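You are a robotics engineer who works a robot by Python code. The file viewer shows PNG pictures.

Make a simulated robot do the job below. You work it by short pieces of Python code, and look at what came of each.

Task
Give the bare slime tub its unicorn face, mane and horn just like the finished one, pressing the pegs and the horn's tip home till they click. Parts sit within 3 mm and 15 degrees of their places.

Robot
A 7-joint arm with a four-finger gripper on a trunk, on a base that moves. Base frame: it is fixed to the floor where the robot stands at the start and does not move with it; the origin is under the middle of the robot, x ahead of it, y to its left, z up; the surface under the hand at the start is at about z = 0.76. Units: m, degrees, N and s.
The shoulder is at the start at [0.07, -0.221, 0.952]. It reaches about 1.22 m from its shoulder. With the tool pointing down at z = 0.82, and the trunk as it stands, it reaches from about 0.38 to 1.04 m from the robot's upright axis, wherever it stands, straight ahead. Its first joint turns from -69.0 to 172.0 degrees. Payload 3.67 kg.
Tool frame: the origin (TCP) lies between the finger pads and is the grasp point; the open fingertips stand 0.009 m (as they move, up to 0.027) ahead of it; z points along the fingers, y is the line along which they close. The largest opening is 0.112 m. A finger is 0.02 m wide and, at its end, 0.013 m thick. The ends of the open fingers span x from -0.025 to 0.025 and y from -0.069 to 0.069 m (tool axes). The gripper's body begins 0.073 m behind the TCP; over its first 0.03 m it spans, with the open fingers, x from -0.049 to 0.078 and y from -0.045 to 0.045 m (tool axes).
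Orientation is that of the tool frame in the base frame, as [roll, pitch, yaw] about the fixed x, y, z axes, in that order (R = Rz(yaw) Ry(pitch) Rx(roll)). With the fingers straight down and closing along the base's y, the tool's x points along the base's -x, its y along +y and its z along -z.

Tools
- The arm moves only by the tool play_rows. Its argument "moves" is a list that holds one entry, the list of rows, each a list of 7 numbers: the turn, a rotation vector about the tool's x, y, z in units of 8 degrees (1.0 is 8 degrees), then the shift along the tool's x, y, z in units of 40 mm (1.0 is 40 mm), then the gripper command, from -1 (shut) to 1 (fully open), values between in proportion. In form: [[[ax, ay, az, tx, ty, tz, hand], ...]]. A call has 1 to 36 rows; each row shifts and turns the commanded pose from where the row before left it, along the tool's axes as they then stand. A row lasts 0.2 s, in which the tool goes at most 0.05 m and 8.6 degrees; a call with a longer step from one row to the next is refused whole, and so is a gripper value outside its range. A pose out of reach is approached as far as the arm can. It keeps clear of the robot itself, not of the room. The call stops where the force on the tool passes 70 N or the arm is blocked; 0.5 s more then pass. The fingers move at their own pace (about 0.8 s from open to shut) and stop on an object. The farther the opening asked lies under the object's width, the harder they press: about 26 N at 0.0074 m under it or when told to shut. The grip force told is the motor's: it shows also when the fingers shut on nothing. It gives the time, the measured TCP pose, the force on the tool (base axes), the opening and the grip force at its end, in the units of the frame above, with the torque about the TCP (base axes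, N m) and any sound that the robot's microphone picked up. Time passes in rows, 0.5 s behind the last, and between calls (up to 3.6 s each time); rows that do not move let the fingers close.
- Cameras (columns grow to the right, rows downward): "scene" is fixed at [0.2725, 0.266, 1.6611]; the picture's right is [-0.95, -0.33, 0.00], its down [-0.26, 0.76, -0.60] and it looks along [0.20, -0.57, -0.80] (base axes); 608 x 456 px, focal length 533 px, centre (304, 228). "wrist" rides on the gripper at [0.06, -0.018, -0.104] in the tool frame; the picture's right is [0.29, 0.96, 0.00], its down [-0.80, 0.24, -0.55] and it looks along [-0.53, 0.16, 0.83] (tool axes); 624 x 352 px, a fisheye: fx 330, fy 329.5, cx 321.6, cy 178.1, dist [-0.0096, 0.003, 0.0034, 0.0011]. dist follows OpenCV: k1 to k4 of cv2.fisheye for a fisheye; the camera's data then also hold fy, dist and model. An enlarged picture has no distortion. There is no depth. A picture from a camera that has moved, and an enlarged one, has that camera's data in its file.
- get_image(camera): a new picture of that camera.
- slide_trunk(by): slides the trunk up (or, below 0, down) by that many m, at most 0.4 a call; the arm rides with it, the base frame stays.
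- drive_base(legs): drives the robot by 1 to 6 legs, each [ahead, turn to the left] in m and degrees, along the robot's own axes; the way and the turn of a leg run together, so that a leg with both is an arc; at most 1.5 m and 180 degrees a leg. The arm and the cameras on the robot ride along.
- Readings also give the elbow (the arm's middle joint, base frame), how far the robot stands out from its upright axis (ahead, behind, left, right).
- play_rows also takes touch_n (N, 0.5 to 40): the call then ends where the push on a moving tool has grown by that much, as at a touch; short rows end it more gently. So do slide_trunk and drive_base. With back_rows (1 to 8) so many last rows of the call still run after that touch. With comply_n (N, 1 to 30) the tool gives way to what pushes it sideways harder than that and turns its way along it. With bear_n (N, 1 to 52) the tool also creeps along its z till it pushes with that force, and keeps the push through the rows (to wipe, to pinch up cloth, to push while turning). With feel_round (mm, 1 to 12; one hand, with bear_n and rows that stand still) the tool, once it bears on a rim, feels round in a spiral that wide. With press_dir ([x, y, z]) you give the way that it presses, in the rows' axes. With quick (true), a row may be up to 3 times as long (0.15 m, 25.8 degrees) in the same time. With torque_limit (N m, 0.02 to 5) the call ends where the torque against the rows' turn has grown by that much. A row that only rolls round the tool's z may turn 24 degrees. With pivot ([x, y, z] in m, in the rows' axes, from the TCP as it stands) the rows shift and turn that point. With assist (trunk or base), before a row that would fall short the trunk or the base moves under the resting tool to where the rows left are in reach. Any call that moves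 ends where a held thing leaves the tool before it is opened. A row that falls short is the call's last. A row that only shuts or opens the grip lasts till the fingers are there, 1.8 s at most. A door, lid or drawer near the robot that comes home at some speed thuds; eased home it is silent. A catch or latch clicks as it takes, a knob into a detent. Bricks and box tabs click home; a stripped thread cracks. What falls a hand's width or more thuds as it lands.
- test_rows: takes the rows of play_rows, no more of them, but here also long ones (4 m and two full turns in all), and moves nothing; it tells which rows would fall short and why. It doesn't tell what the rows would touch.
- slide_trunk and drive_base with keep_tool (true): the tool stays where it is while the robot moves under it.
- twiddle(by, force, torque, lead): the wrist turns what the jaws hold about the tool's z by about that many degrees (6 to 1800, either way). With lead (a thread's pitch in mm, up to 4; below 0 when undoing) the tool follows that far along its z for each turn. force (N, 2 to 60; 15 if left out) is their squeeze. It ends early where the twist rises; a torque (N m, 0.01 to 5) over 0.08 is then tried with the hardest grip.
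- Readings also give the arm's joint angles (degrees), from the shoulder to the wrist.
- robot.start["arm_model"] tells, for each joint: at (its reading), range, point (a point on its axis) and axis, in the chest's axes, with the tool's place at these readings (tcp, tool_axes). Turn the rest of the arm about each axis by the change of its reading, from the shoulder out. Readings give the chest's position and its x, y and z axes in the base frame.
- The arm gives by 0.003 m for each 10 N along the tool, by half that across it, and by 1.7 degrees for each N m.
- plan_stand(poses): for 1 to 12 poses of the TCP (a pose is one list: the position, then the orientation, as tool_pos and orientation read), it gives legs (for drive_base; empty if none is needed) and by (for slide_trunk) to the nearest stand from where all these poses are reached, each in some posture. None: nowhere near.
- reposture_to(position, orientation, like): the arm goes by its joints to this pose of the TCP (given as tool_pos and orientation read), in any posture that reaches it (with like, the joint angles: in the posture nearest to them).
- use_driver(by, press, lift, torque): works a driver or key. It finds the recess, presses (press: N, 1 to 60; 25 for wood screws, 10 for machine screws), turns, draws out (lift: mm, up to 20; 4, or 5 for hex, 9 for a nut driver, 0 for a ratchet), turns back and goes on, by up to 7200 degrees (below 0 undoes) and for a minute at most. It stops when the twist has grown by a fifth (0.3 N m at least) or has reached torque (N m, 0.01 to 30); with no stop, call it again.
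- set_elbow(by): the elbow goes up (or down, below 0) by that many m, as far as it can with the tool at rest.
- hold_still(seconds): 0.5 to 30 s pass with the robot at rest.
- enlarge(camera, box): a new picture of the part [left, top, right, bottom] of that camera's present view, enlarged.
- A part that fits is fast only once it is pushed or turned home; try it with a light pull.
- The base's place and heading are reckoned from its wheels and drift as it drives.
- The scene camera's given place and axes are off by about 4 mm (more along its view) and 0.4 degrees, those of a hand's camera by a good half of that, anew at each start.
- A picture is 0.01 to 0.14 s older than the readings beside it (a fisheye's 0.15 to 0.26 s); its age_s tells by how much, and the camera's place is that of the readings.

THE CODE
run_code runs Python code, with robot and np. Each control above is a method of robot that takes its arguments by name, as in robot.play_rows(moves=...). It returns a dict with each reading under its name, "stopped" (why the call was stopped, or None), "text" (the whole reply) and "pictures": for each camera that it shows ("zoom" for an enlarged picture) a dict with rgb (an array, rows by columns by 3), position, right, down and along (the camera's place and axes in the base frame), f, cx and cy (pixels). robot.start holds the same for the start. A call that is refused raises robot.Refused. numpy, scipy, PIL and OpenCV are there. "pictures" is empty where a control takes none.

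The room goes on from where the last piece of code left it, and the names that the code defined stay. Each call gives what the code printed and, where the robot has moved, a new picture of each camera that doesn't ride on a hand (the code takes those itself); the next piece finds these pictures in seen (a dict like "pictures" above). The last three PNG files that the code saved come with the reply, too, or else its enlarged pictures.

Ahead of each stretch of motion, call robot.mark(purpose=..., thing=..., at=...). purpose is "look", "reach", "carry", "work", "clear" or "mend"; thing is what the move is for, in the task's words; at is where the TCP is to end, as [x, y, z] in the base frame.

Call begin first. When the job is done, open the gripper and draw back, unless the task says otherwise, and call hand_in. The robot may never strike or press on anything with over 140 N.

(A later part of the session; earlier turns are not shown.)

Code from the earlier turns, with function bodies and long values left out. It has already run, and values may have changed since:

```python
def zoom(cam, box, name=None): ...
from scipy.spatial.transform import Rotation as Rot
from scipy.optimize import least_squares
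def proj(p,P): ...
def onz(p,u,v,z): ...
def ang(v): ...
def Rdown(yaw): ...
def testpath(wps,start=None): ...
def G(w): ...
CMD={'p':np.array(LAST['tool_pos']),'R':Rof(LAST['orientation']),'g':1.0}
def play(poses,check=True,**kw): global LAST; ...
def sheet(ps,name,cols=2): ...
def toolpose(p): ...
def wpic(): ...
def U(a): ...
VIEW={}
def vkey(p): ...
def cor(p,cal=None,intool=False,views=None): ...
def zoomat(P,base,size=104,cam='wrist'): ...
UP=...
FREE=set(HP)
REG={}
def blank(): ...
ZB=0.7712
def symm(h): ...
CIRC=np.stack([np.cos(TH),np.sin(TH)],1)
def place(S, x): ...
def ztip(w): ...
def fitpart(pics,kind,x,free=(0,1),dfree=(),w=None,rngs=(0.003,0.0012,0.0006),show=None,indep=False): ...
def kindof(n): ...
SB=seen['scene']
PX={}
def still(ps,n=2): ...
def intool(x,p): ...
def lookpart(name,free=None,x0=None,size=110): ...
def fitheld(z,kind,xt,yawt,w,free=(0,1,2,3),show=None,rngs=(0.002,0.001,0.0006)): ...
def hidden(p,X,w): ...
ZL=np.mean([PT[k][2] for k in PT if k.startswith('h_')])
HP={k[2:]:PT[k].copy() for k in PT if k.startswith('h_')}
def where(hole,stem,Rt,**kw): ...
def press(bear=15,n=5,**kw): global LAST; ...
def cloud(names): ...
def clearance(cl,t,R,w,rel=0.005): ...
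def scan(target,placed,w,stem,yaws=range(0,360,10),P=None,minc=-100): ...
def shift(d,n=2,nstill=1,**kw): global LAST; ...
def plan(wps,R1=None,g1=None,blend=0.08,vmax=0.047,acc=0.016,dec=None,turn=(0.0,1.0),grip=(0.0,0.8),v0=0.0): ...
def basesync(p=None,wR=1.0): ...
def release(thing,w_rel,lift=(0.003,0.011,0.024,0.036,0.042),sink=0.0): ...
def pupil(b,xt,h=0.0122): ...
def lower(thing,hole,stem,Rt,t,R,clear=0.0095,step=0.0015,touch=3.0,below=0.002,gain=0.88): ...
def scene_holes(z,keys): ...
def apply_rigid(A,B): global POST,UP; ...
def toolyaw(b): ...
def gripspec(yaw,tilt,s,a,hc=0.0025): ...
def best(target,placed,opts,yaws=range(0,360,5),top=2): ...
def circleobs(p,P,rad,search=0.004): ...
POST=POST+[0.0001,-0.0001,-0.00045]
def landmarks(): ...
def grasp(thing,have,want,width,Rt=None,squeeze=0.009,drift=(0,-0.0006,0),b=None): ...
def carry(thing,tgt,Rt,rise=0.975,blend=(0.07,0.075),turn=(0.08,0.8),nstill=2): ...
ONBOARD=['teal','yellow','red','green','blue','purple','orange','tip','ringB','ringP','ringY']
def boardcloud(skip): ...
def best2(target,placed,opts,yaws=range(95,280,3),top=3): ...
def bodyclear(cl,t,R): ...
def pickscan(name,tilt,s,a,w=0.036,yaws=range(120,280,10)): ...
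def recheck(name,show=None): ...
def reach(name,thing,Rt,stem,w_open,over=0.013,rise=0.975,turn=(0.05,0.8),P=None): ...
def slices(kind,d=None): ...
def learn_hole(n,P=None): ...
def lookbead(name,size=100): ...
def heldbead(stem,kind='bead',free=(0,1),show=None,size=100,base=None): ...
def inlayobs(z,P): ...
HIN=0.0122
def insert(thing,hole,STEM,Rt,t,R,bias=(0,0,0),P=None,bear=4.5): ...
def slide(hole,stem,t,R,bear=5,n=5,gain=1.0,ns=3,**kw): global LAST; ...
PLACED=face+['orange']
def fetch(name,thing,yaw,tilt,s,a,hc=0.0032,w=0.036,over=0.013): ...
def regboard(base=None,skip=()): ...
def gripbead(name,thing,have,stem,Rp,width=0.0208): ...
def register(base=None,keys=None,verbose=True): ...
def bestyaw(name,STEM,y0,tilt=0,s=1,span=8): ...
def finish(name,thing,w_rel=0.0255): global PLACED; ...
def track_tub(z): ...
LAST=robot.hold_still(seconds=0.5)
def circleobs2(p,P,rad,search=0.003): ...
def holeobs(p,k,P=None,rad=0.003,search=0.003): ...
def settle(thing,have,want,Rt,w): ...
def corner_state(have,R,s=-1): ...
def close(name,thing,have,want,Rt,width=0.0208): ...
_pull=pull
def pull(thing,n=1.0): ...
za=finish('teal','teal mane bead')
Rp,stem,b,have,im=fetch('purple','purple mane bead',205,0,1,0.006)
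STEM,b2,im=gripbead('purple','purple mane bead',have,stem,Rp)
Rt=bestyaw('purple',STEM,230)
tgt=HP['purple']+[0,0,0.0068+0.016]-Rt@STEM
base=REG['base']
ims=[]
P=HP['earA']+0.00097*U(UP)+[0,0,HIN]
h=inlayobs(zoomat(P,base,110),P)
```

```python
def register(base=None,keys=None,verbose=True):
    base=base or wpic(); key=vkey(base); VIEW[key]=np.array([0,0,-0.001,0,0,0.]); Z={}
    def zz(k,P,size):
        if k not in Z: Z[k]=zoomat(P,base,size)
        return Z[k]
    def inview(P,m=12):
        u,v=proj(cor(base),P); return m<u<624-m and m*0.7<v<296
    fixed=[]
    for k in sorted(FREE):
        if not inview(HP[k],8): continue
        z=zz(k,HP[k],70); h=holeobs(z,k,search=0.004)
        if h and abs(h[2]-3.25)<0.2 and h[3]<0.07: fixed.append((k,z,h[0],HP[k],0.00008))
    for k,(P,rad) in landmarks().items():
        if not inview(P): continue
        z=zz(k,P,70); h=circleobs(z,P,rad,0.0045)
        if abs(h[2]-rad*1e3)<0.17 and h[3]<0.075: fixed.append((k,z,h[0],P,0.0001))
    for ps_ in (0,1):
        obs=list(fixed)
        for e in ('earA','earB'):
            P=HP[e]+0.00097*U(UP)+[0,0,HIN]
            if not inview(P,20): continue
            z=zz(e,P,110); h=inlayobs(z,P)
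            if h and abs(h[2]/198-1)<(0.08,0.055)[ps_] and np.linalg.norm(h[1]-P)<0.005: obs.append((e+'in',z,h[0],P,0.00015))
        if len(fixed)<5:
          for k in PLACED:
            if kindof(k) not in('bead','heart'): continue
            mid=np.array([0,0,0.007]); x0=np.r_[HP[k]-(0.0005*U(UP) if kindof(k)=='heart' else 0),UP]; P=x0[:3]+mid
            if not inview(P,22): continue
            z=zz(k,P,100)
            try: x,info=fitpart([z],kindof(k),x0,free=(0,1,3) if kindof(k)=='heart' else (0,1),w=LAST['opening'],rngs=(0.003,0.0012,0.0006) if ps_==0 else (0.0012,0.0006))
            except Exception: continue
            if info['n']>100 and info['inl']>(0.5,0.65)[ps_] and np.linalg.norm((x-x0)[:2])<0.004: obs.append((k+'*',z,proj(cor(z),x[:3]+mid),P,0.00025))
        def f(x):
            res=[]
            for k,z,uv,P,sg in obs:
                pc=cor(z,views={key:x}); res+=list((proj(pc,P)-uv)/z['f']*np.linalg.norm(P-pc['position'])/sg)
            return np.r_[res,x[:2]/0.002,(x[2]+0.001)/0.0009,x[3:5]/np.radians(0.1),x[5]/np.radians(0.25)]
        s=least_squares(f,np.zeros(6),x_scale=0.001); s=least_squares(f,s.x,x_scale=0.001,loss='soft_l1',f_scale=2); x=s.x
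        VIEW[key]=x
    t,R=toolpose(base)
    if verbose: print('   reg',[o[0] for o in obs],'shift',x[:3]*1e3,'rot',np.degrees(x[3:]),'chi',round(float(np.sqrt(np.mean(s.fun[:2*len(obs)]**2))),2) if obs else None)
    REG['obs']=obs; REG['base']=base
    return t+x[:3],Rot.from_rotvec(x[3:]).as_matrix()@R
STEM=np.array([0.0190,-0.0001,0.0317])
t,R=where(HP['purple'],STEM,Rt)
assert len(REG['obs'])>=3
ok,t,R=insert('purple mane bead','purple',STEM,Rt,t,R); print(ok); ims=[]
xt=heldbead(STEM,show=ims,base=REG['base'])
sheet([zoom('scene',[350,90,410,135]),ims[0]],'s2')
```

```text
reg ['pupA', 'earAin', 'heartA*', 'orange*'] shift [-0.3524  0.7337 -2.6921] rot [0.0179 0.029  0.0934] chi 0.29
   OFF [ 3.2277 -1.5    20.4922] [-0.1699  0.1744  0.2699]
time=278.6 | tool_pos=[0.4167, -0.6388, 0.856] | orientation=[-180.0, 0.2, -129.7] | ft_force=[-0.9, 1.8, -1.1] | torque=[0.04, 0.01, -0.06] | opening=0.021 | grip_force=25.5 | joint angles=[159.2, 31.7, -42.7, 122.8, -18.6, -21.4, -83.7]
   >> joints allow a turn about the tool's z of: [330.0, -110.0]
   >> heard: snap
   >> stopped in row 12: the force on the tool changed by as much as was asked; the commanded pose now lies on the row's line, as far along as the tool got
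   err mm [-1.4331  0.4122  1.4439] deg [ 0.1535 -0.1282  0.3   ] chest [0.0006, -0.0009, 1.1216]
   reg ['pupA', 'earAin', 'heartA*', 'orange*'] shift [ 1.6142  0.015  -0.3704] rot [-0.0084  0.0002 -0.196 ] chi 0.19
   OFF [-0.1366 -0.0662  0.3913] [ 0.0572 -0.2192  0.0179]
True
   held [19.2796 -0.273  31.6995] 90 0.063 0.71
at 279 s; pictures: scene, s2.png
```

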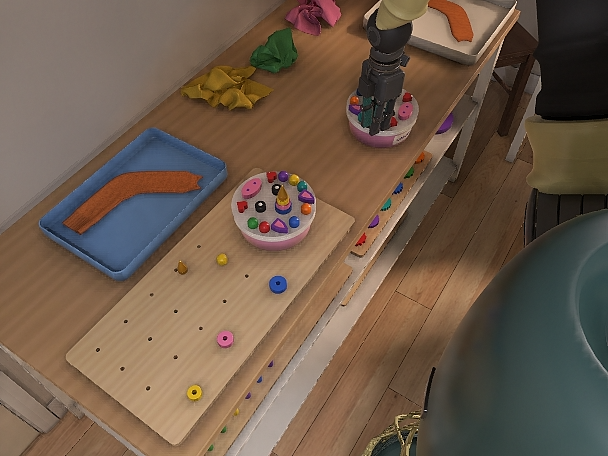

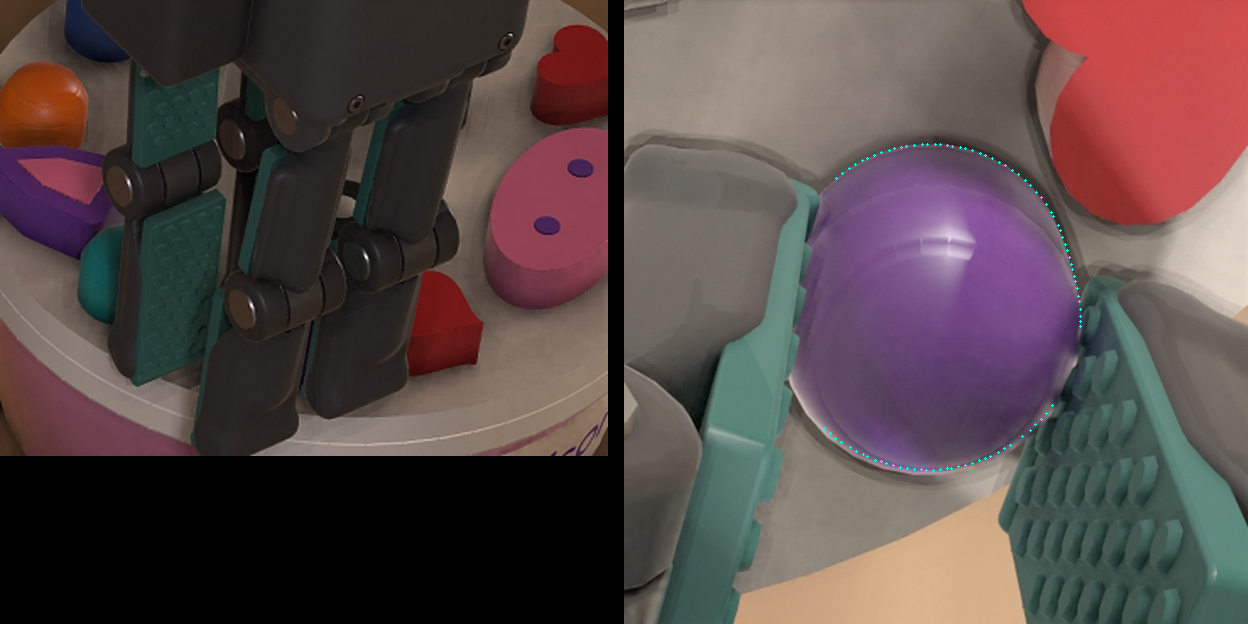

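```python
za=finish('purple','purple mane bead')
best2('yellow',PLACED,[(35,-1,0.002),(40,-1,0.0015),(45,-1,0.001)],yaws=range(160,190,1))
for tl in (40,45): pickscan('yellow',tl,-1,0.0015,yaws=range(110,230,10))
basesync(wR=0.5); p0=CMD['p'].copy(); R0=CMD['R'].copy()
for yp in (140,155,172):
    Rp,stem=gripspec(yp,42,-1,0.0015,0.0027); Rq,_=gripspec(172,42,-1,0.0015,0.0027)
    a_=PX['yellow'][:3]-Rp@stem; b_=HP['yellow']-Rq@stem
    w=[([p0[0],p0[1],0.98],R0),([a_[0],a_[1],0.98],Rp),(a_,Rp),([a_[0],a_[1],0.98],Rp),([b_[0],b_[1],0.98],Rq),(b_,Rq),([b_[0],b_[1],0.98],Rq)]
    print(yp,testpath(w))
print(bodyclear(cloud(PLACED),b_,Rq))
sheet([za],'s1',1)
```

```text
already under a light pull
time=281.0 | tool_pos=[0.414, -0.6398, 0.9001] | orientation=[-179.9, 0.3, -130.4] | ft_force=[0.2, 0.1, 0.5] | torque=[-0.01, -0.05, 0.0] | opening=0.0257 | grip_force=0.1 | joint angles=[163.7, 29.0, -43.9, 123.2, -18.1, -25.9, -83.7]
   >> joints allow a turn about the tool's z of: [330.0, -100.0]
   err mm [-2.4782 -0.7393  1.5358] deg [ 0.0561 -0.0955 -0.6572] chest [0.0005, -0.001, 1.1216]
   seen ['yellow', 'nosA', 'nosB']
   tub moved [-0.4984 -0.215   0.    ] 0.33 resid 0.0119152810138419 UP -7.813822612183835
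hole learnt True
   yellow tilt 35 s -1 [(4.2, 'purple', 176), (4.1, 'eyeA', 178), (4.1, 'eyeA', 177)]
   yellow tilt 40 s -1 [(4.3, 'purple', 172), (4.2, 'teal', 173), (4.1, 'purple', 171)]
   yellow tilt 45 s -1 [(4.4, 'purple', 166), (4.3, 'teal', 167), (4.2, 'purple', 165)]
yellow 110:-10.0(fintub)/-14.4 120:-5.8(fintub)/-14.4 130:4.4(fintub)/-3.6 140:12.0(fintub)/2.5 150:15.5(fintub)/4.4 160:16.0(fintub)/4.6 170:13.6(fintub)/6.1 180:9.3(fintub)/8.9 190:6.3(fintub)/13.6 200:5.5(fintub)/19.9 210:7.0(fintub)/26.0 220:9.8(fintub)/26.0
yellow 110:-10.0(fintub)/-18.9 120:-7.0(fintub)/-14.4 130:4.5(fintub)/-3.6 140:12.3(fintub)/2.5 150:15.9(fintub)/4.6 160:17.0(fintub)/6.0 170:14.1(fintub)/8.7 180:9.9(fintub)/12.9 190:7.6(fintub)/18.6 200:7.6(fintub)/21.8 210:9.0(fintub)/20.5 220:12.3(fintub)/20.5
140 every row is in reach
155 every row is in reach
172 every row is in reach
(17.6, 'post')
at 281 s; pictures: scene, s1.png
```

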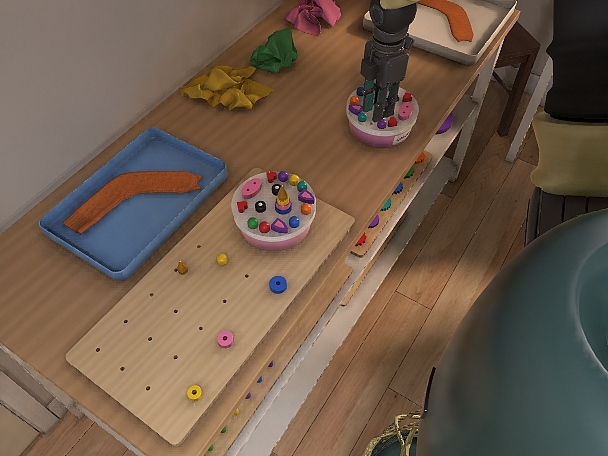

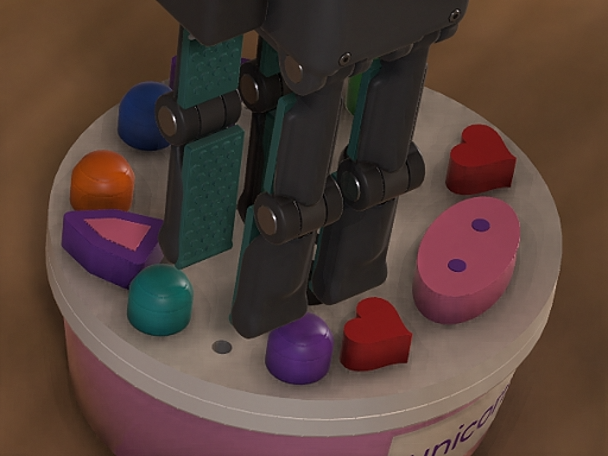

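```python
ZF=ZB+(ZL-0.758)
zf=zoom('scene',[228,165,320,252])
ea=onz(cor(zf),(637+0.5)/2-0.5,(235+0.5)/2-0.5,0.8495); eb=onz(cor(zf),(465+0.5)/2-0.5,(412+0.5)/2-0.5,0.8495)
rim=np.array([onz(cor(zf),u/2,v/2,0.8365) for u,v in ((162,420),(200,290),(320,160),(480,85),(1049,420),(1020,300),(600,751),(300,660),(900,680))])
s=least_squares(lambda x:np.hypot(rim[:,0]-x[0],rim[:,1]-x[1])-x[2],[0.548,-0.35,0.084]); print(ea,eb,s.x,s.fun*1e3)
FC=s.x; upf=ang(eb-ea)+90; mid=(ea+eb)/2; midb=(HP['eyeA']+HP['eyeB'])/2
def tofin(X): 
    Y=(X-midb)@Rot.from_euler('z',upf-UP,degrees=True).as_matrix().T+mid; Y[...,2]=X[...,2]-ZL+0.8365; return Y
def boardcloud(skip):
    out=[(n,place(slices(kindof(n))[:,::6].reshape(-1,3),PX[n])) for n in ONBOARD if n!=skip]
    out.append(('fintub',np.array([np.c_[FC[0]+(FC[2]+0.0015)*CIRC[::3,0],FC[1]+(FC[2]+0.0015)*CIRC[::3,1],np.full(120,z)] for z in np.linspace(ZB,0.8365,10)]).reshape(-1,3)))
    out.append(('finparts',np.vstack([tofin(X[::3]) for n,X in cloud([k for k in HP])])))
    out.append(('finhorn',tofin(np.array([np.c_[POST[0]+0.017*(1-h/0.075)*CIRC[::20,0],POST[1]+0.017*(1-h/0.075)*CIRC[::20,1],np.full(18,ZL+h)] for h in np.arange(0,0.07,0.005)]).reshape(-1,3))))
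    return out
pickscan('yellow',37,-1,0.002,yaws=range(150,280,10),w=0.034)
blank()
```

```text
[ 0.557  -0.3813  0.8495] [ 0.5718 -0.3296  0.8495] [ 0.552  -0.3515  0.0846] [ 0.4353 -0.056   0.0713  0.9674 -0.1846 -1.9721 -1.032  -1.3179  3.0887]
yellow 150:19.4(fintub)/6.8 160:19.7(fintub)/7.4 170:17.7(fintub)/9.0 180:13.0(fintub)/11.6 190:9.4(fintub)/14.8 200:7.8(fintub)/19.6 210:8.1(fintub)/26.0 220:10.2(fintub)/29.8 230:14.4(fintub)/30.1 240:18.0(fintub)/30.8 250:16.2(fintub)/25.3 260:11.8(fintub)/19.7 270:8.9(fintub)/18.6
at 281 s; pictures: b.png
```

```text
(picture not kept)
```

```python
Rp,stem=gripspec(240,37,-1,0.002,0.0027); Rq,_=gripspec(175,37,-1,0.002,0.0027)
a_=PX['yellow'][:3]-Rp@stem; b_=HP['yellow']-Rq@stem
print(testpath([([p0[0],p0[1],0.98],R0),([a_[0],a_[1],0.98],Rp),(a_,Rp),([a_[0],a_[1],0.98],Rp),([b_[0],b_[1],0.98],Rq),(b_,Rq)]))
def reach(name,thing,Rt,stem,w_open,over=0.013,rise=0.98,turn=(0.05,0.75),P=None):
    basesync(wR=0.5); p=CMD['p'].copy(); P=PX[name][:3] if P is None else P
    tgt=P+[0,0,over]-Rt@np.array(stem)
    robot.mark(purpose='reach',thing=thing,at=list(tgt))
    ps=plan([[p[0],p[1],rise],[tgt[0],tgt[1],rise],tgt],R1=Rt,g1=G(w_open),blend=[0.08,0.07],turn=turn,grip=(0.15,0.6),dec=0.009)
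    return play(still(ps,2))
Rp,stem,b,have,im=fetch('yellow','yellow mane bead',240,37,-1,0.002,hc=0.0027,w=0.034,over=0.016)
sheet([b,im],'s1')
```

```text
every row is in reach
   recheck yellow [-0.02  0.08] 0.035 0.96
   room (np.float64(18.0), 'fintub') (30.9, 'tip')
time=285.1 | tool_pos=[0.6171, -0.227, 0.8255] | orientation=[-179.9, -37.0, -120.2] | ft_force=[-0.1, -0.3, -0.2] | torque=[0.01, 0.0, 0.03] | opening=0.034 | grip_force=0.1 | joint angles=[132.2, -12.2, 3.3, 110.1, -29.0, -50.3, -25.4]
   >> mean force: [0.34, -0.04, 0.38]
   >> joints allow a turn about the tool's z of: [20.0, -180.0]
   err mm [ 0.1937  1.2698 -1.0085] deg [-0.0401 -0.0691 -0.1398] chest [0.0006, 0.001, 1.1215]
   board ['yellow*', 'ringB*'] shift [ 0.1159  0.291  -1.2196] rot [-0.0008 -0.0085  0.0569] chi 0.12
   yellow [ 0.0146 -0.0444] 140 0.08 0.92 in tool [-32.623   -0.7302  43.2038]
at 285 s; pictures: scene, s1.png
```

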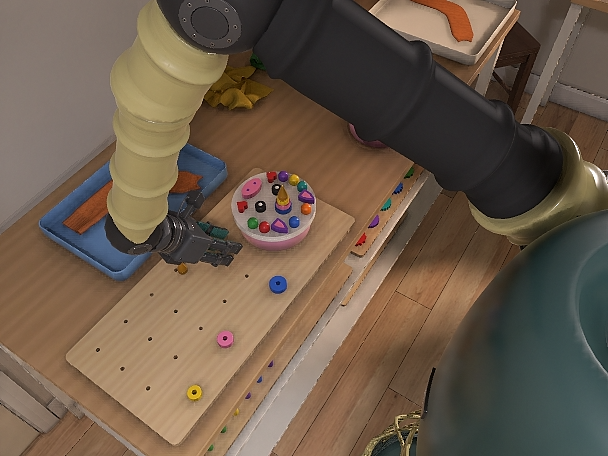

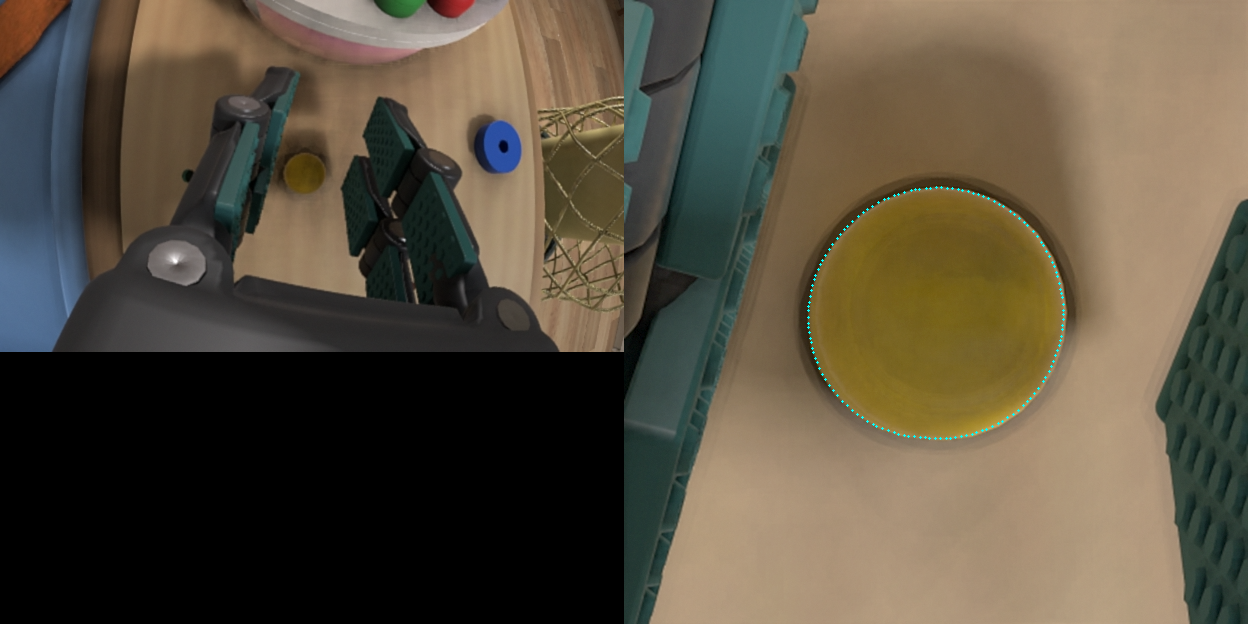

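```python
r=settle('yellow mane bead',have,stem,Rp,0.028)
b,have,im=lookbead('yellow'); print('corner beyond axis, height',corner_state(have,Rp),'want',stem*1e3)
assert np.linalg.norm(have-stem)<0.004
STEM,b2,im=close('yellow','yellow mane bead',have,stem,Rp); print(corner_state(STEM,Rp))
sheet([b2,im],'s1')
```

```text
time=286.8 | tool_pos=[0.6172, -0.2273, 0.8114] | orientation=[179.7, -37.1, -119.8] | ft_force=[0.3, -0.9, 1.0] | torque=[-0.02, -0.01, -0.02] | opening=0.0273 | grip_force=0.2 | joint angles=[130.6, -12.2, 3.0, 109.4, -29.1, -49.7, -25.3]
   >> mean force: [-0.46, 0.22, -0.23]
   >> joints allow a turn about the tool's z of: [20.0, -180.0]
   err mm [0.3589 1.3916 0.2007] deg [0.0327 0.2574 0.0192] chest [0.0007, 0.0009, 1.1215]
   board ['teal', 'yellow*', 'ringB*'] shift [ 0.763   0.4212 -0.7334] rot [-0.0034  0.006  -0.0037] chi 0.45
   yellow [-0.0681 -0.2426] 119 0.07 0.79 in tool [-24.1425   0.1708  30.8247]
corner beyond axis, height (2.99, 2.54) want [-25.0276  -0.      30.3599]
time=288.1 | tool_pos=[0.618, -0.2287, 0.8116] | orientation=[179.7, -37.1, -119.7] | ft_force=[-0.3, -0.1, -0.4] | torque=[0.0, 0.01, 0.02] | opening=0.0207 | grip_force=24.8 | joint angles=[130.6, -12.1, 3.0, 109.5, -29.1, -49.7, -25.4]
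   >> mean force: [-0.07, -0.02, -0.1]
   >> joints allow a turn about the tool's z of: [20.0, -180.0]
   err mm [ 1.5523 -0.2073  0.1968] deg [0.0309 0.1624 0.1186] chest [0.0007, 0.0009, 1.1215]
   board ['teal', 'ringB*'] shift [ 0.7944 -0.4886 -0.8123] rot [-0.0006  0.0014 -0.0099] chi 0.03
   board says [-25.0279   0.3172  30.2964]
   held [-24.8647  -0.1509  30.4165] 76 0.054 0.79
(2.16, 2.65)
at 288 s; pictures: scene, s1.png
```

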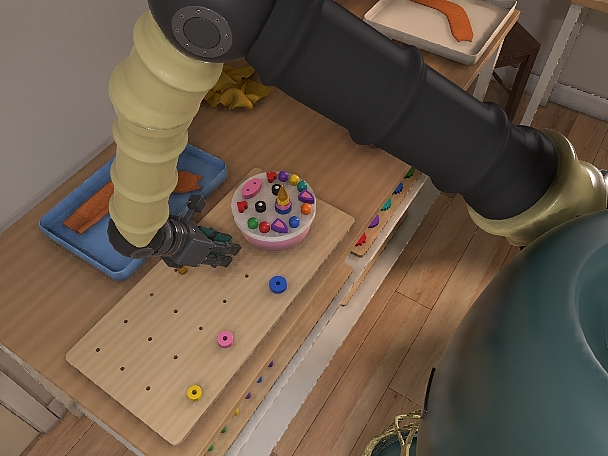

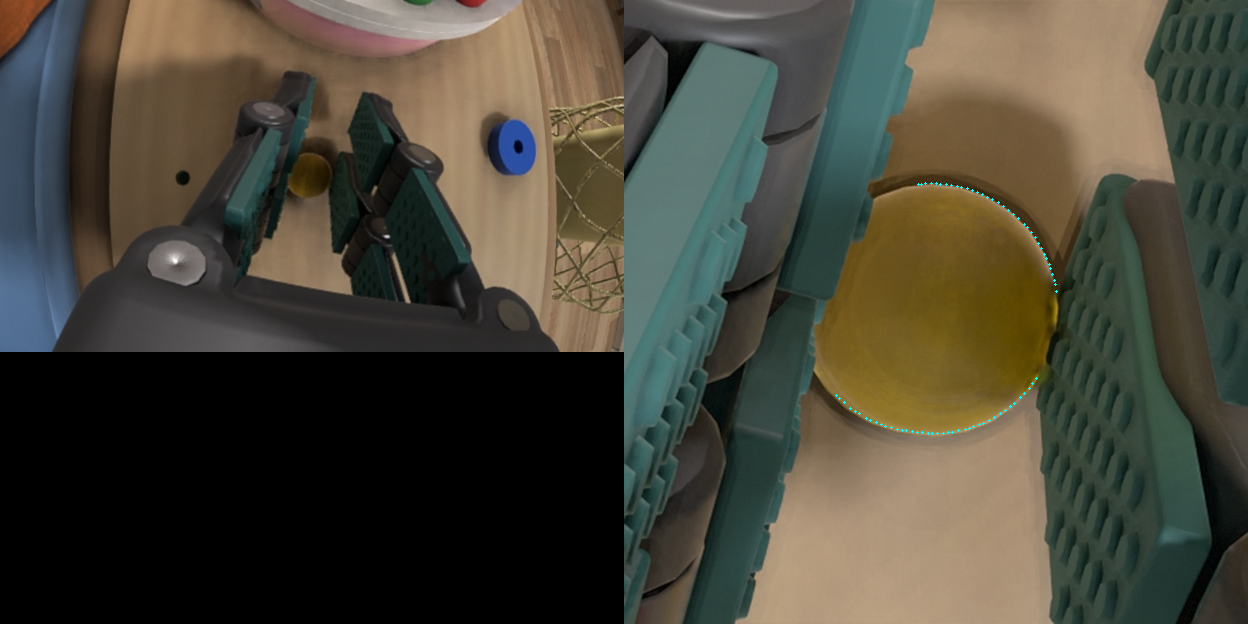

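```python
Rt=bestyaw('yellow',STEM,174,37,-1)
tgt=HP['yellow']+[0,0,0.0068+0.018]-Rt@STEM
r=carry('yellow mane bead',tgt,Rt,rise=0.985,turn=(0.15,0.8),blend=(0.06,0.07))
t,R=where(HP['yellow'],STEM,Rt); ims=[]
xt=heldbead(STEM,show=ims,base=REG['base'])
sheet([REG['base'],ims[0]],'s1'); sheet([zoom('scene',[340,85,400,130])],'s2',1)
```

```text
place yaw 174.0 clearance 4.4
time=292.8 | tool_pos=[0.4293, -0.6535, 0.8862] | orientation=[-179.8, -36.9, 174.1] | ft_force=[-0.8, -0.2, 0.4] | torque=[-0.01, -0.01, 0.0] | opening=0.0207 | grip_force=24.4 | joint angles=[140.9, 25.0, -34.8, 105.4, -18.7, -61.2, -23.6]
   >> mean force: [0.31, -0.35, -0.67]
   >> joints allow a turn about the tool's z of: [270.0, -180.0]
   err mm [ 0.7316 -0.6487 -2.4617] deg [-0.1693 -0.0829  0.2202] chest [-0.0006, 0.0004, 1.1223]
   reg ['pupB', 'nosA', 'nosB', 'earBin', 'heartB*', 'green*'] shift [-0.6474 -0.4634 -1.792 ] rot [0.0459 0.0448 0.0518] chi 0.57
   OFF [ 1.031  -1.1844 20.8044] [-0.1352  0.0036  0.3793]
   held [-24.946   -0.1601  30.3552] 75 0.032 1.0
at 293 s; pictures: scene, s1.png, s2.png
```

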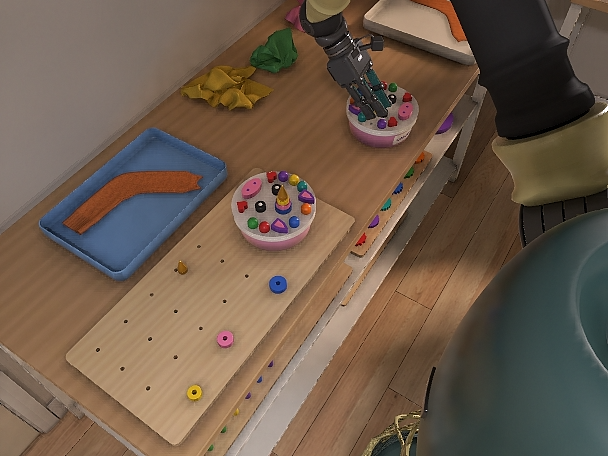

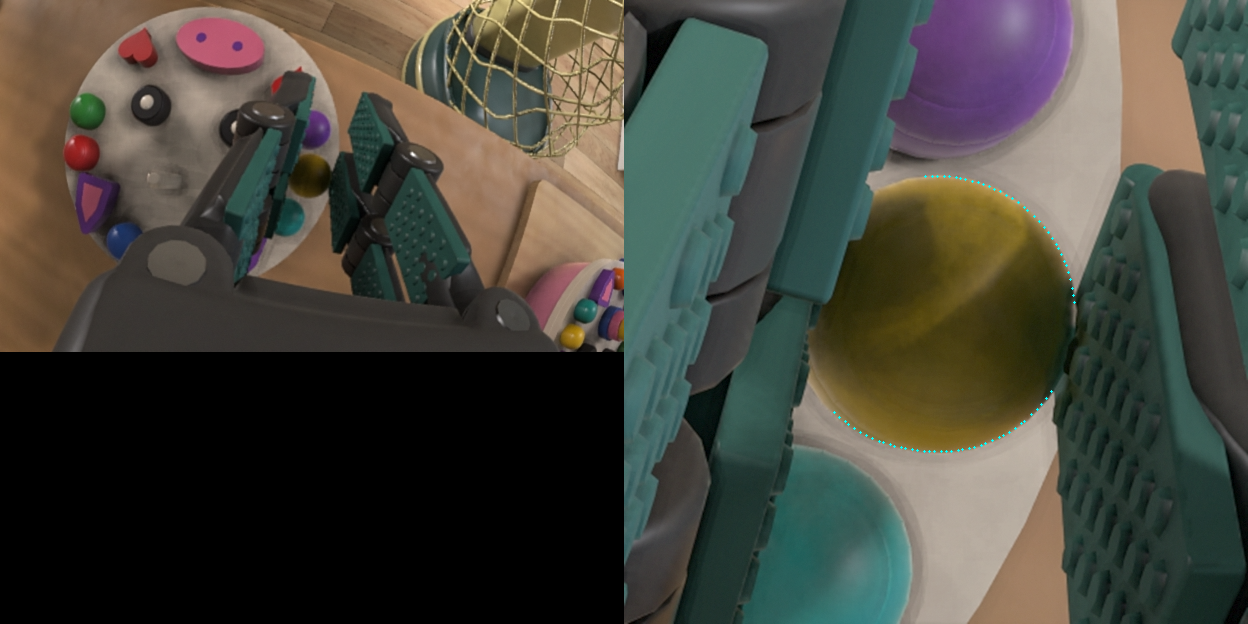

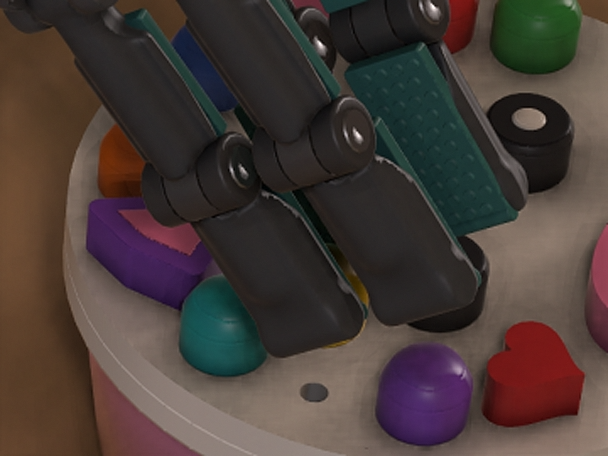

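```python
STEM=xt.copy(); DRIFT=np.zeros(3)
ok,t,R=insert('yellow mane bead','yellow',STEM,Rt,t,R); print(ok); ims=[]
xt=heldbead(STEM,show=ims,base=REG['base'])
sheet([zoom('scene',[340,85,400,130]),ims[0]],'s2')
```

```text
time=296.0 | tool_pos=[0.4289, -0.6523, 0.8651] | orientation=[179.9, -37.1, 173.8] | ft_force=[-0.7, 2.2, 1.1] | torque=[0.13, 0.02, 0.01] | opening=0.0207 | grip_force=24.7 | joint angles=[139.0, 26.0, -34.1, 105.0, -18.3, -59.9, -23.1]
   >> joints allow a turn about the tool's z of: [270.0, -180.0]
   >> heard: snap
   >> stopped in row 12: the force on the tool changed by as much as was asked; the commanded pose now lies on the row's line, as far along as the tool got
   err mm [0.4319 0.5316 2.9883] deg [ 0.09    0.091  -0.2603] chest [-0.0005, 0.0006, 1.1223]
   reg ['pupB', 'nosA', 'nosB', 'earBin', 'heartB*', 'red*', 'green*'] shift [-0.7272 -0.4426 -0.6562] rot [0.0357 0.0376 0.2245] chi 0.49
   OFF [-0.186  -0.0033  0.1582] [0.109  0.1787 0.0852]
True
   held [-25.0793  -0.0648  30.2543] 74 0.051 0.99
at 296 s; pictures: scene, s2.png
```

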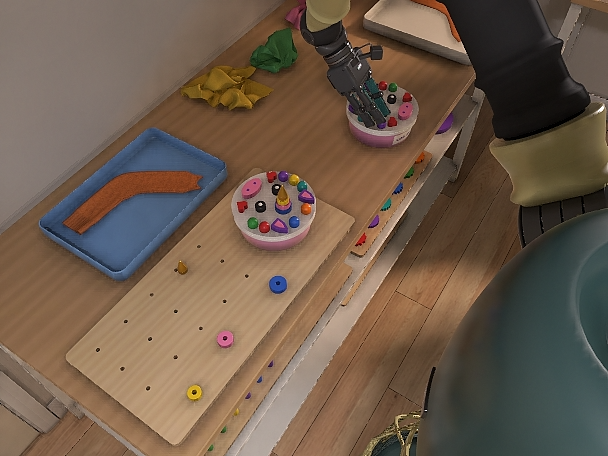

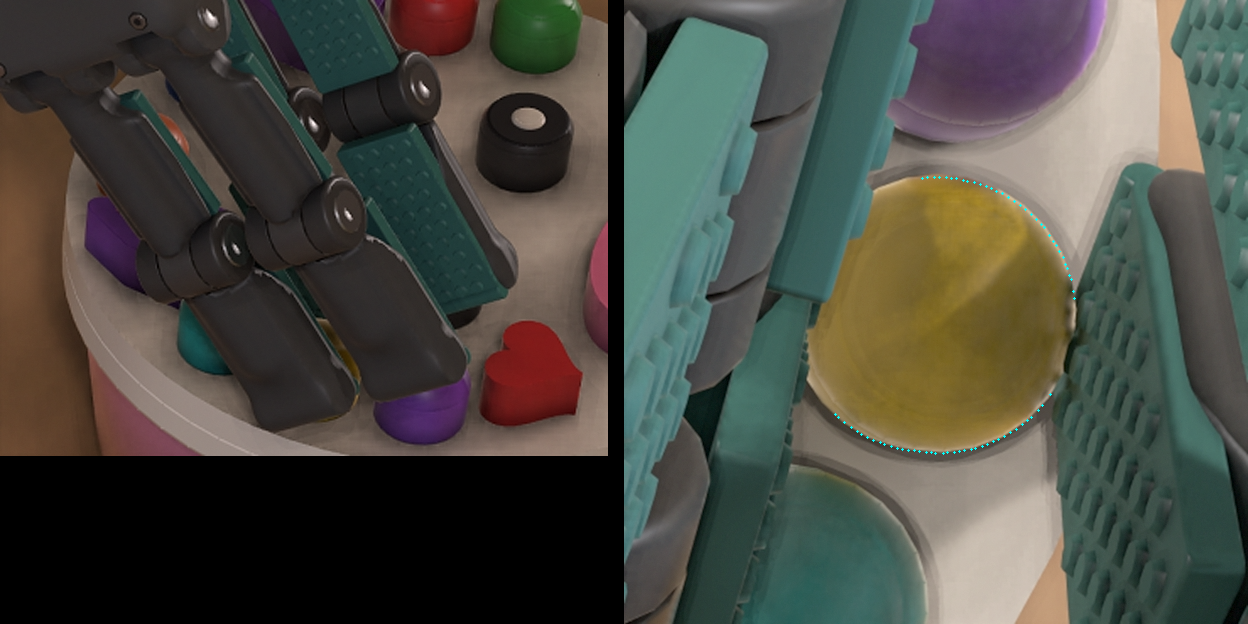

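```python
za=finish('yellow','yellow mane bead')
cl=cloud([k for k in PLACED if k!='post']); PB=np.array([POST[0],POST[1],ZL])
for nm,w,zb in (('ringB',0.0323,0),('ringB',0.0323,0.004),('ringP',0.0272,0.0107),('ringY',0.022,0.0214)):
    o=[]
    for y in range(150,280,2):
        R=Rdown(y); c,n=clearance(cl,PB+[0,0,zb]-R@np.array([0,0,0.0305]),R,w,rel=0.005); o.append((float(c),n,y))
    o.sort(reverse=True); print(nm,zb,o[:4])
for n in ONBOARD: recheck(n)
pickscan('ringB',0,0,0,w=0.048,yaws=range(150,280,15))
zr=zoomat(PX['ringB'][:3]+[0,0,0.01],SB,30,'scene'); print('ring hole',circleobs(zr,PX['ringB'][:3]+[0,0,0.0107],0.0043,0.002)[1:])
sheet([za,zr],'s1')
```

```text
time=296.7 | tool_pos=[0.429, -0.6528, 0.8652] | orientation=[179.6, -37.2, 173.8] | ft_force=[-0.9, 1.0, -4.5] | torque=[0.04, 0.04, 0.03] | opening=0.0207 | grip_force=24.3 | joint angles=[139.0, 26.1, -34.1, 105.0, -18.3, -60.0, -23.2]
   >> mean force: [0.24, 1.23, -4.56]
   >> joints allow a turn about the tool's z of: [270.0, -180.0]
time=299.6 | tool_pos=[0.4301, -0.6521, 0.9085] | orientation=[179.8, -37.0, 173.9] | ft_force=[0.7, 1.4, -0.3] | torque=[-0.02, -0.02, 0.01] | opening=0.0258 | grip_force=0.1 | joint angles=[142.8, 24.1, -35.6, 105.5, -18.1, -63.3, -24.2]
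   >> joints allow a turn about the tool's z of: [270.0, -180.0]
   err mm [1.3368 1.1507 1.0907] deg [-0.1093 -0.1521  0.0999] chest [-0.0007, 0.0006, 1.1222]
   seen ['pupA', 'nosA', 'nosB']
   tub moved [ 0.3475 -0.3577  0.    ] -0.41 resid 0.08947274693523605 UP -8.219696313167125
hole learnt True
ringB 0 [(0.0, 'blue', 216), (-0.1, 'eyeA', 172), (-0.3, 'earB', 218), (-0.5, 'blue', 214)]
ringB 0.004 [(0.4, 'blue', 216), (0.1, 'earB', 218), (0.0, 'eyeA', 172), (-0.1, 'blue', 214)]
ringP 0.0107 [(4.6, 'earB', 216), (4.4, 'blue', 214), (4.2, 'earB', 218), (3.9, 'blue', 212)]
ringY 0.0214 [(14.3, 'blue', 220), (14.0, 'orange', 222), (14.0, 'blue', 218), (13.7, 'blue', 216)]
   recheck tip [0.01 0.01] 0.089 0.91
   recheck ringB [0.03 0.01] 0.006 0.96
   recheck ringP [0.02 0.01] 0.033 1.0
   recheck ringY [-0.01  0.01] 0.048 0.99
ringB 150:21.8(fintub)/17.4 165:17.5(fintub)/12.1 180:18.1(fintub)/12.7 195:23.6(fintub)/18.7 210:23.9(fintub)/19.0 225:18.4(fintub)/13.1 240:17.3(fintub)/12.0 255:21.5(fintub)/16.9 270:29.8(fintub)/17.0
ring hole (array([ 0.4919, -0.2094,  0.7819]), np.float64(4.278385757333415), np.float64(0.06836287796328633))
at 300 s; pictures: scene, s1.png
```

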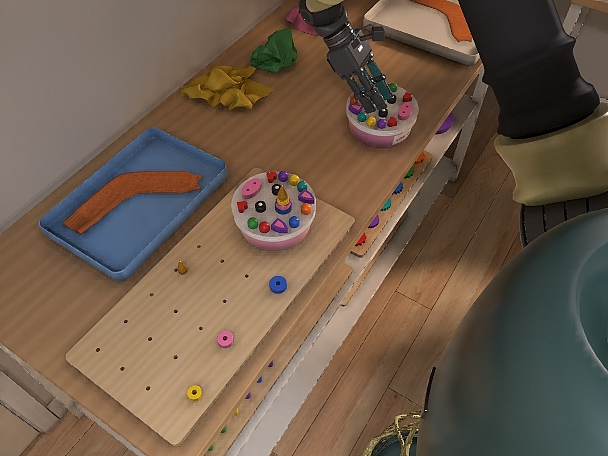

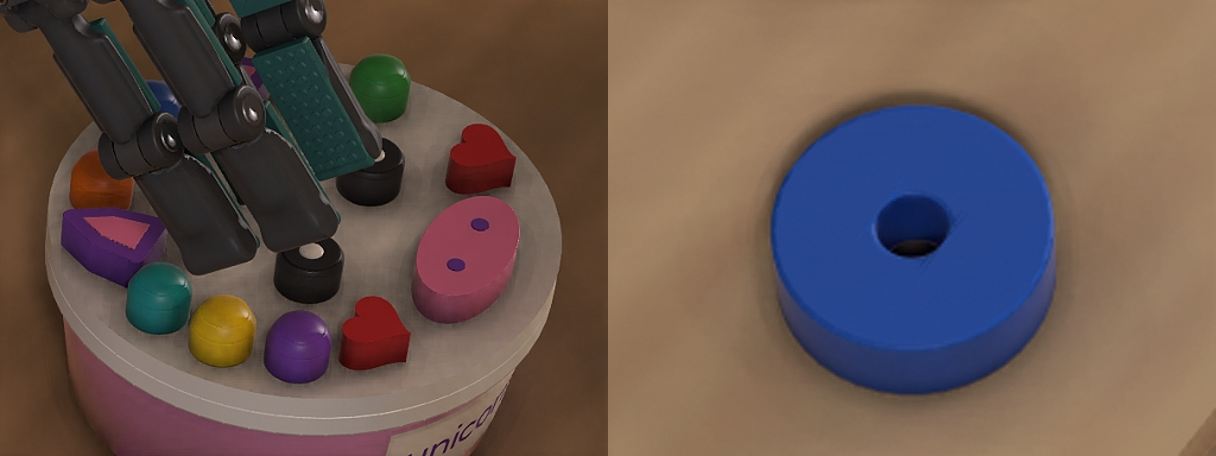

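```python
for zb in (0.005,0.007,0.008,0.009,0.01):
    o=[]
    for y in range(160,230,2):
        R=Rdown(y); c,n=clearance(cl,PB+[0,0,zb]-R@np.array([0,0,0.032]),R,0.0323,rel=0.005); o.append((float(c),n,y))
    o.sort(reverse=True); print(zb,o[:3])
Rp=Rdown(200); stem=np.array([0,0,0.032]); print(clearance(boardcloud('ringB'),PX['ringB'][:3]-Rp@stem,Rp,0.048,rel=0),bodyclear(boardcloud('ringB'),PX['ringB'][:3]-Rp@stem,Rp))
basesync(wR=0.5); p0=CMD['p'].copy(); R0=CMD['R'].copy(); a_=PX['ringB'][:3]-Rp@stem
print(testpath([([p0[0],p0[1],0.98],R0),([a_[0],a_[1],0.98],Rp),(a_,Rp),([a_[0],a_[1],0.98],Rp),([PB[0],PB[1],0.98],Rdown(172)),(PB+[0,0,0.04],Rdown(172))]))
blank()
```

```text
0.005 [(0.9, 'earB', 216), (0.4, 'blue', 214), (0.3, 'earB', 218)]
0.007 [(1.3, 'eyeA', 174), (1.3, 'eyeA', 172), (1.3, 'earB', 216)]
0.008 [(2.3, 'earB', 172), (2.2, 'earA', 174), (2.1, 'earB', 216)]
0.009 [(3.2, 'earB', 172), (3.1, 'earA', 174), (3.0, 'earB', 170)]
0.01 [(4.1, 'earB', 172), (4.0, 'earB', 170), (4.0, 'earA', 174)]
(np.float64(25.1), 'fintub') (20.0, 'fintub')
every row is in reach
at 300 s; pictures: scene, b.png
```

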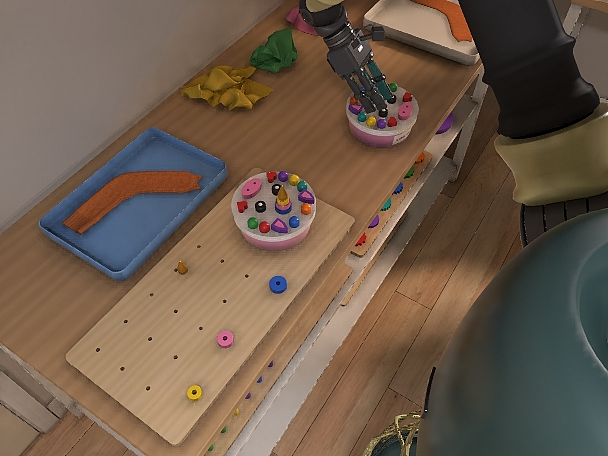

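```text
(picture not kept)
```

```python
Rp=Rdown(200)
r=reach('ringB','blue horn ring',Rp,stem,0.048,over=0.016)
b,have,im=lookbead('ringB',size=140)
sheet([b,im],'s1')
```

```text
time=303.6 | tool_pos=[0.4899, -0.2107, 0.8191] | orientation=[179.9, -0.2, -159.9] | ft_force=[-0.4, 0.7, 0.0] | torque=[-0.01, -0.02, 0.01] | opening=0.0476 | grip_force=0.2 | joint angles=[143.2, -0.6, 1.5, 138.0, -5.5, -5.4, -13.1]
   >> mean force: [-0.09, 0.19, -0.55]
   >> joints allow a turn about the tool's z of: [160.0, -230.0]
   err mm [-1.9964 -1.294  -0.1   ] deg [0.0254 0.2222 0.0998] chest [-0.0005, 0.0009, 1.1219]
   board ['ear1', 'red', 'ringB*'] shift [ 0.6156 -0.3816 -1.277 ] rot [0.0067 0.0087 0.0511] chi 0.23
   ringB [-0.0625  0.0628] 138 0.072 0.86 in tool [-1.3528  0.6605 48.0926]
at 304 s; pictures: scene, s1.png
```

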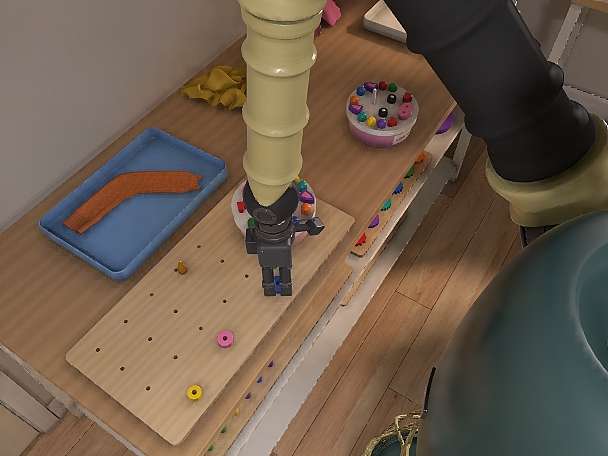

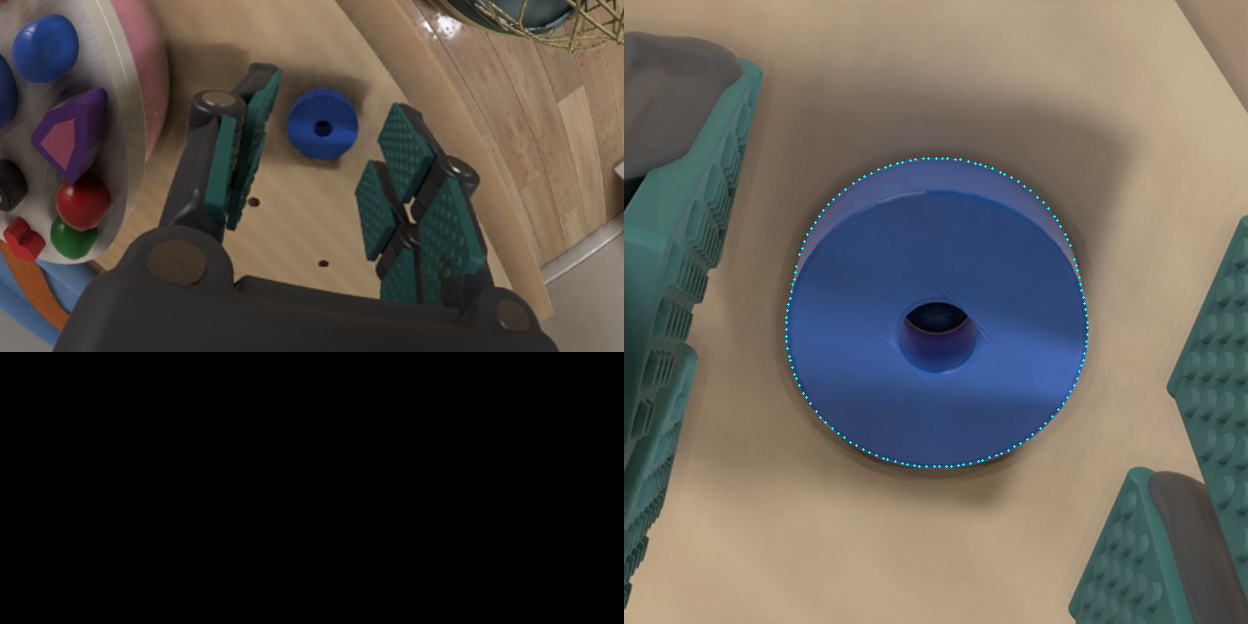

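```python
stem=np.array([0,0,0.0313])
STEM,b2,im=gripbead('ringB','blue horn ring',have,stem,Rp,width=0.0323)
sheet([b2,im],'s1')
assert 0.030<LAST['opening']<0.035 and STEM[2]<0.0335
Rt=Rdown(172); tgt=POST+[0,0,0.012]-Rt@STEM
r=carry('blue horn ring',tgt,Rt,rise=0.98,blend=(0.06,0.05))
t,R=where(POST,STEM,Rt); ims=[]
xt=heldbead(STEM,kind='ringB',show=ims,base=REG['base'],size=150)
sheet([REG['base'],ims[0]],'s2')
```

```text
time=305.6 | tool_pos=[0.4911, -0.2101, 0.8032] | orientation=[179.9, 0.2, -159.9] | ft_force=[-0.1, 0.9, 1.3] | torque=[-0.02, 0.05, -0.01] | opening=0.031 | grip_force=25.3 | joint angles=[140.9, -0.6, 1.4, 137.5, -5.5, -3.2, -13.1]
   >> mean force: [-0.12, 0.03, 0.36]
   >> joints allow a turn about the tool's z of: [180.0, -230.0]
   err mm [ 0.0584 -0.8232  0.1584] deg [ 0.1625 -0.1536  0.1002] chest [0.0001, 0.0, 1.1222]
   board ['red'] shift [ 1.0513  0.0032 -0.8328] rot [ 0.0029 -0.0052 -0.0116] chi 0.02
   board says [ 1.9207 -0.177  31.2473]
   held [ 0.7362 -0.3668 31.2494] 90 0.093 0.96
time=311.3 | tool_pos=[0.4413, -0.723, 0.9086] | orientation=[179.9, 0.2, 172.0] | ft_force=[0.2, 0.1, 0.3] | torque=[-0.03, -0.01, -0.01] | opening=0.031 | grip_force=25.8 | joint angles=[158.8, 30.7, -46.4, 111.6, -6.7, -32.0, -39.9]
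   >> mean force: [0.03, -0.05, -0.24]
   >> joints allow a turn about the tool's z of: [270.0, -150.0]
   err mm [-3.2677  1.3447  0.8744] deg [ 0.0712 -0.212   0.0002] chest [0.0002, -0.0005, 1.1223]
   reg ['pupA', 'pupB', 'heartA*', 'red*', 'green*', 'purple*', 'yellow*'] shift [ 0.441  -1.0159 -2.2047] rot [ 0.0103 -0.0084 -0.0587] chi 0.28
   OFF [-2.3841  0.5934 11.102 ] [ 0.1087 -0.2375 -0.0268]
   held [ 0.5102 -0.3395 31.2504] 84 0.168 0.55
at 311 s; pictures: scene, s1.png, s2.png
```

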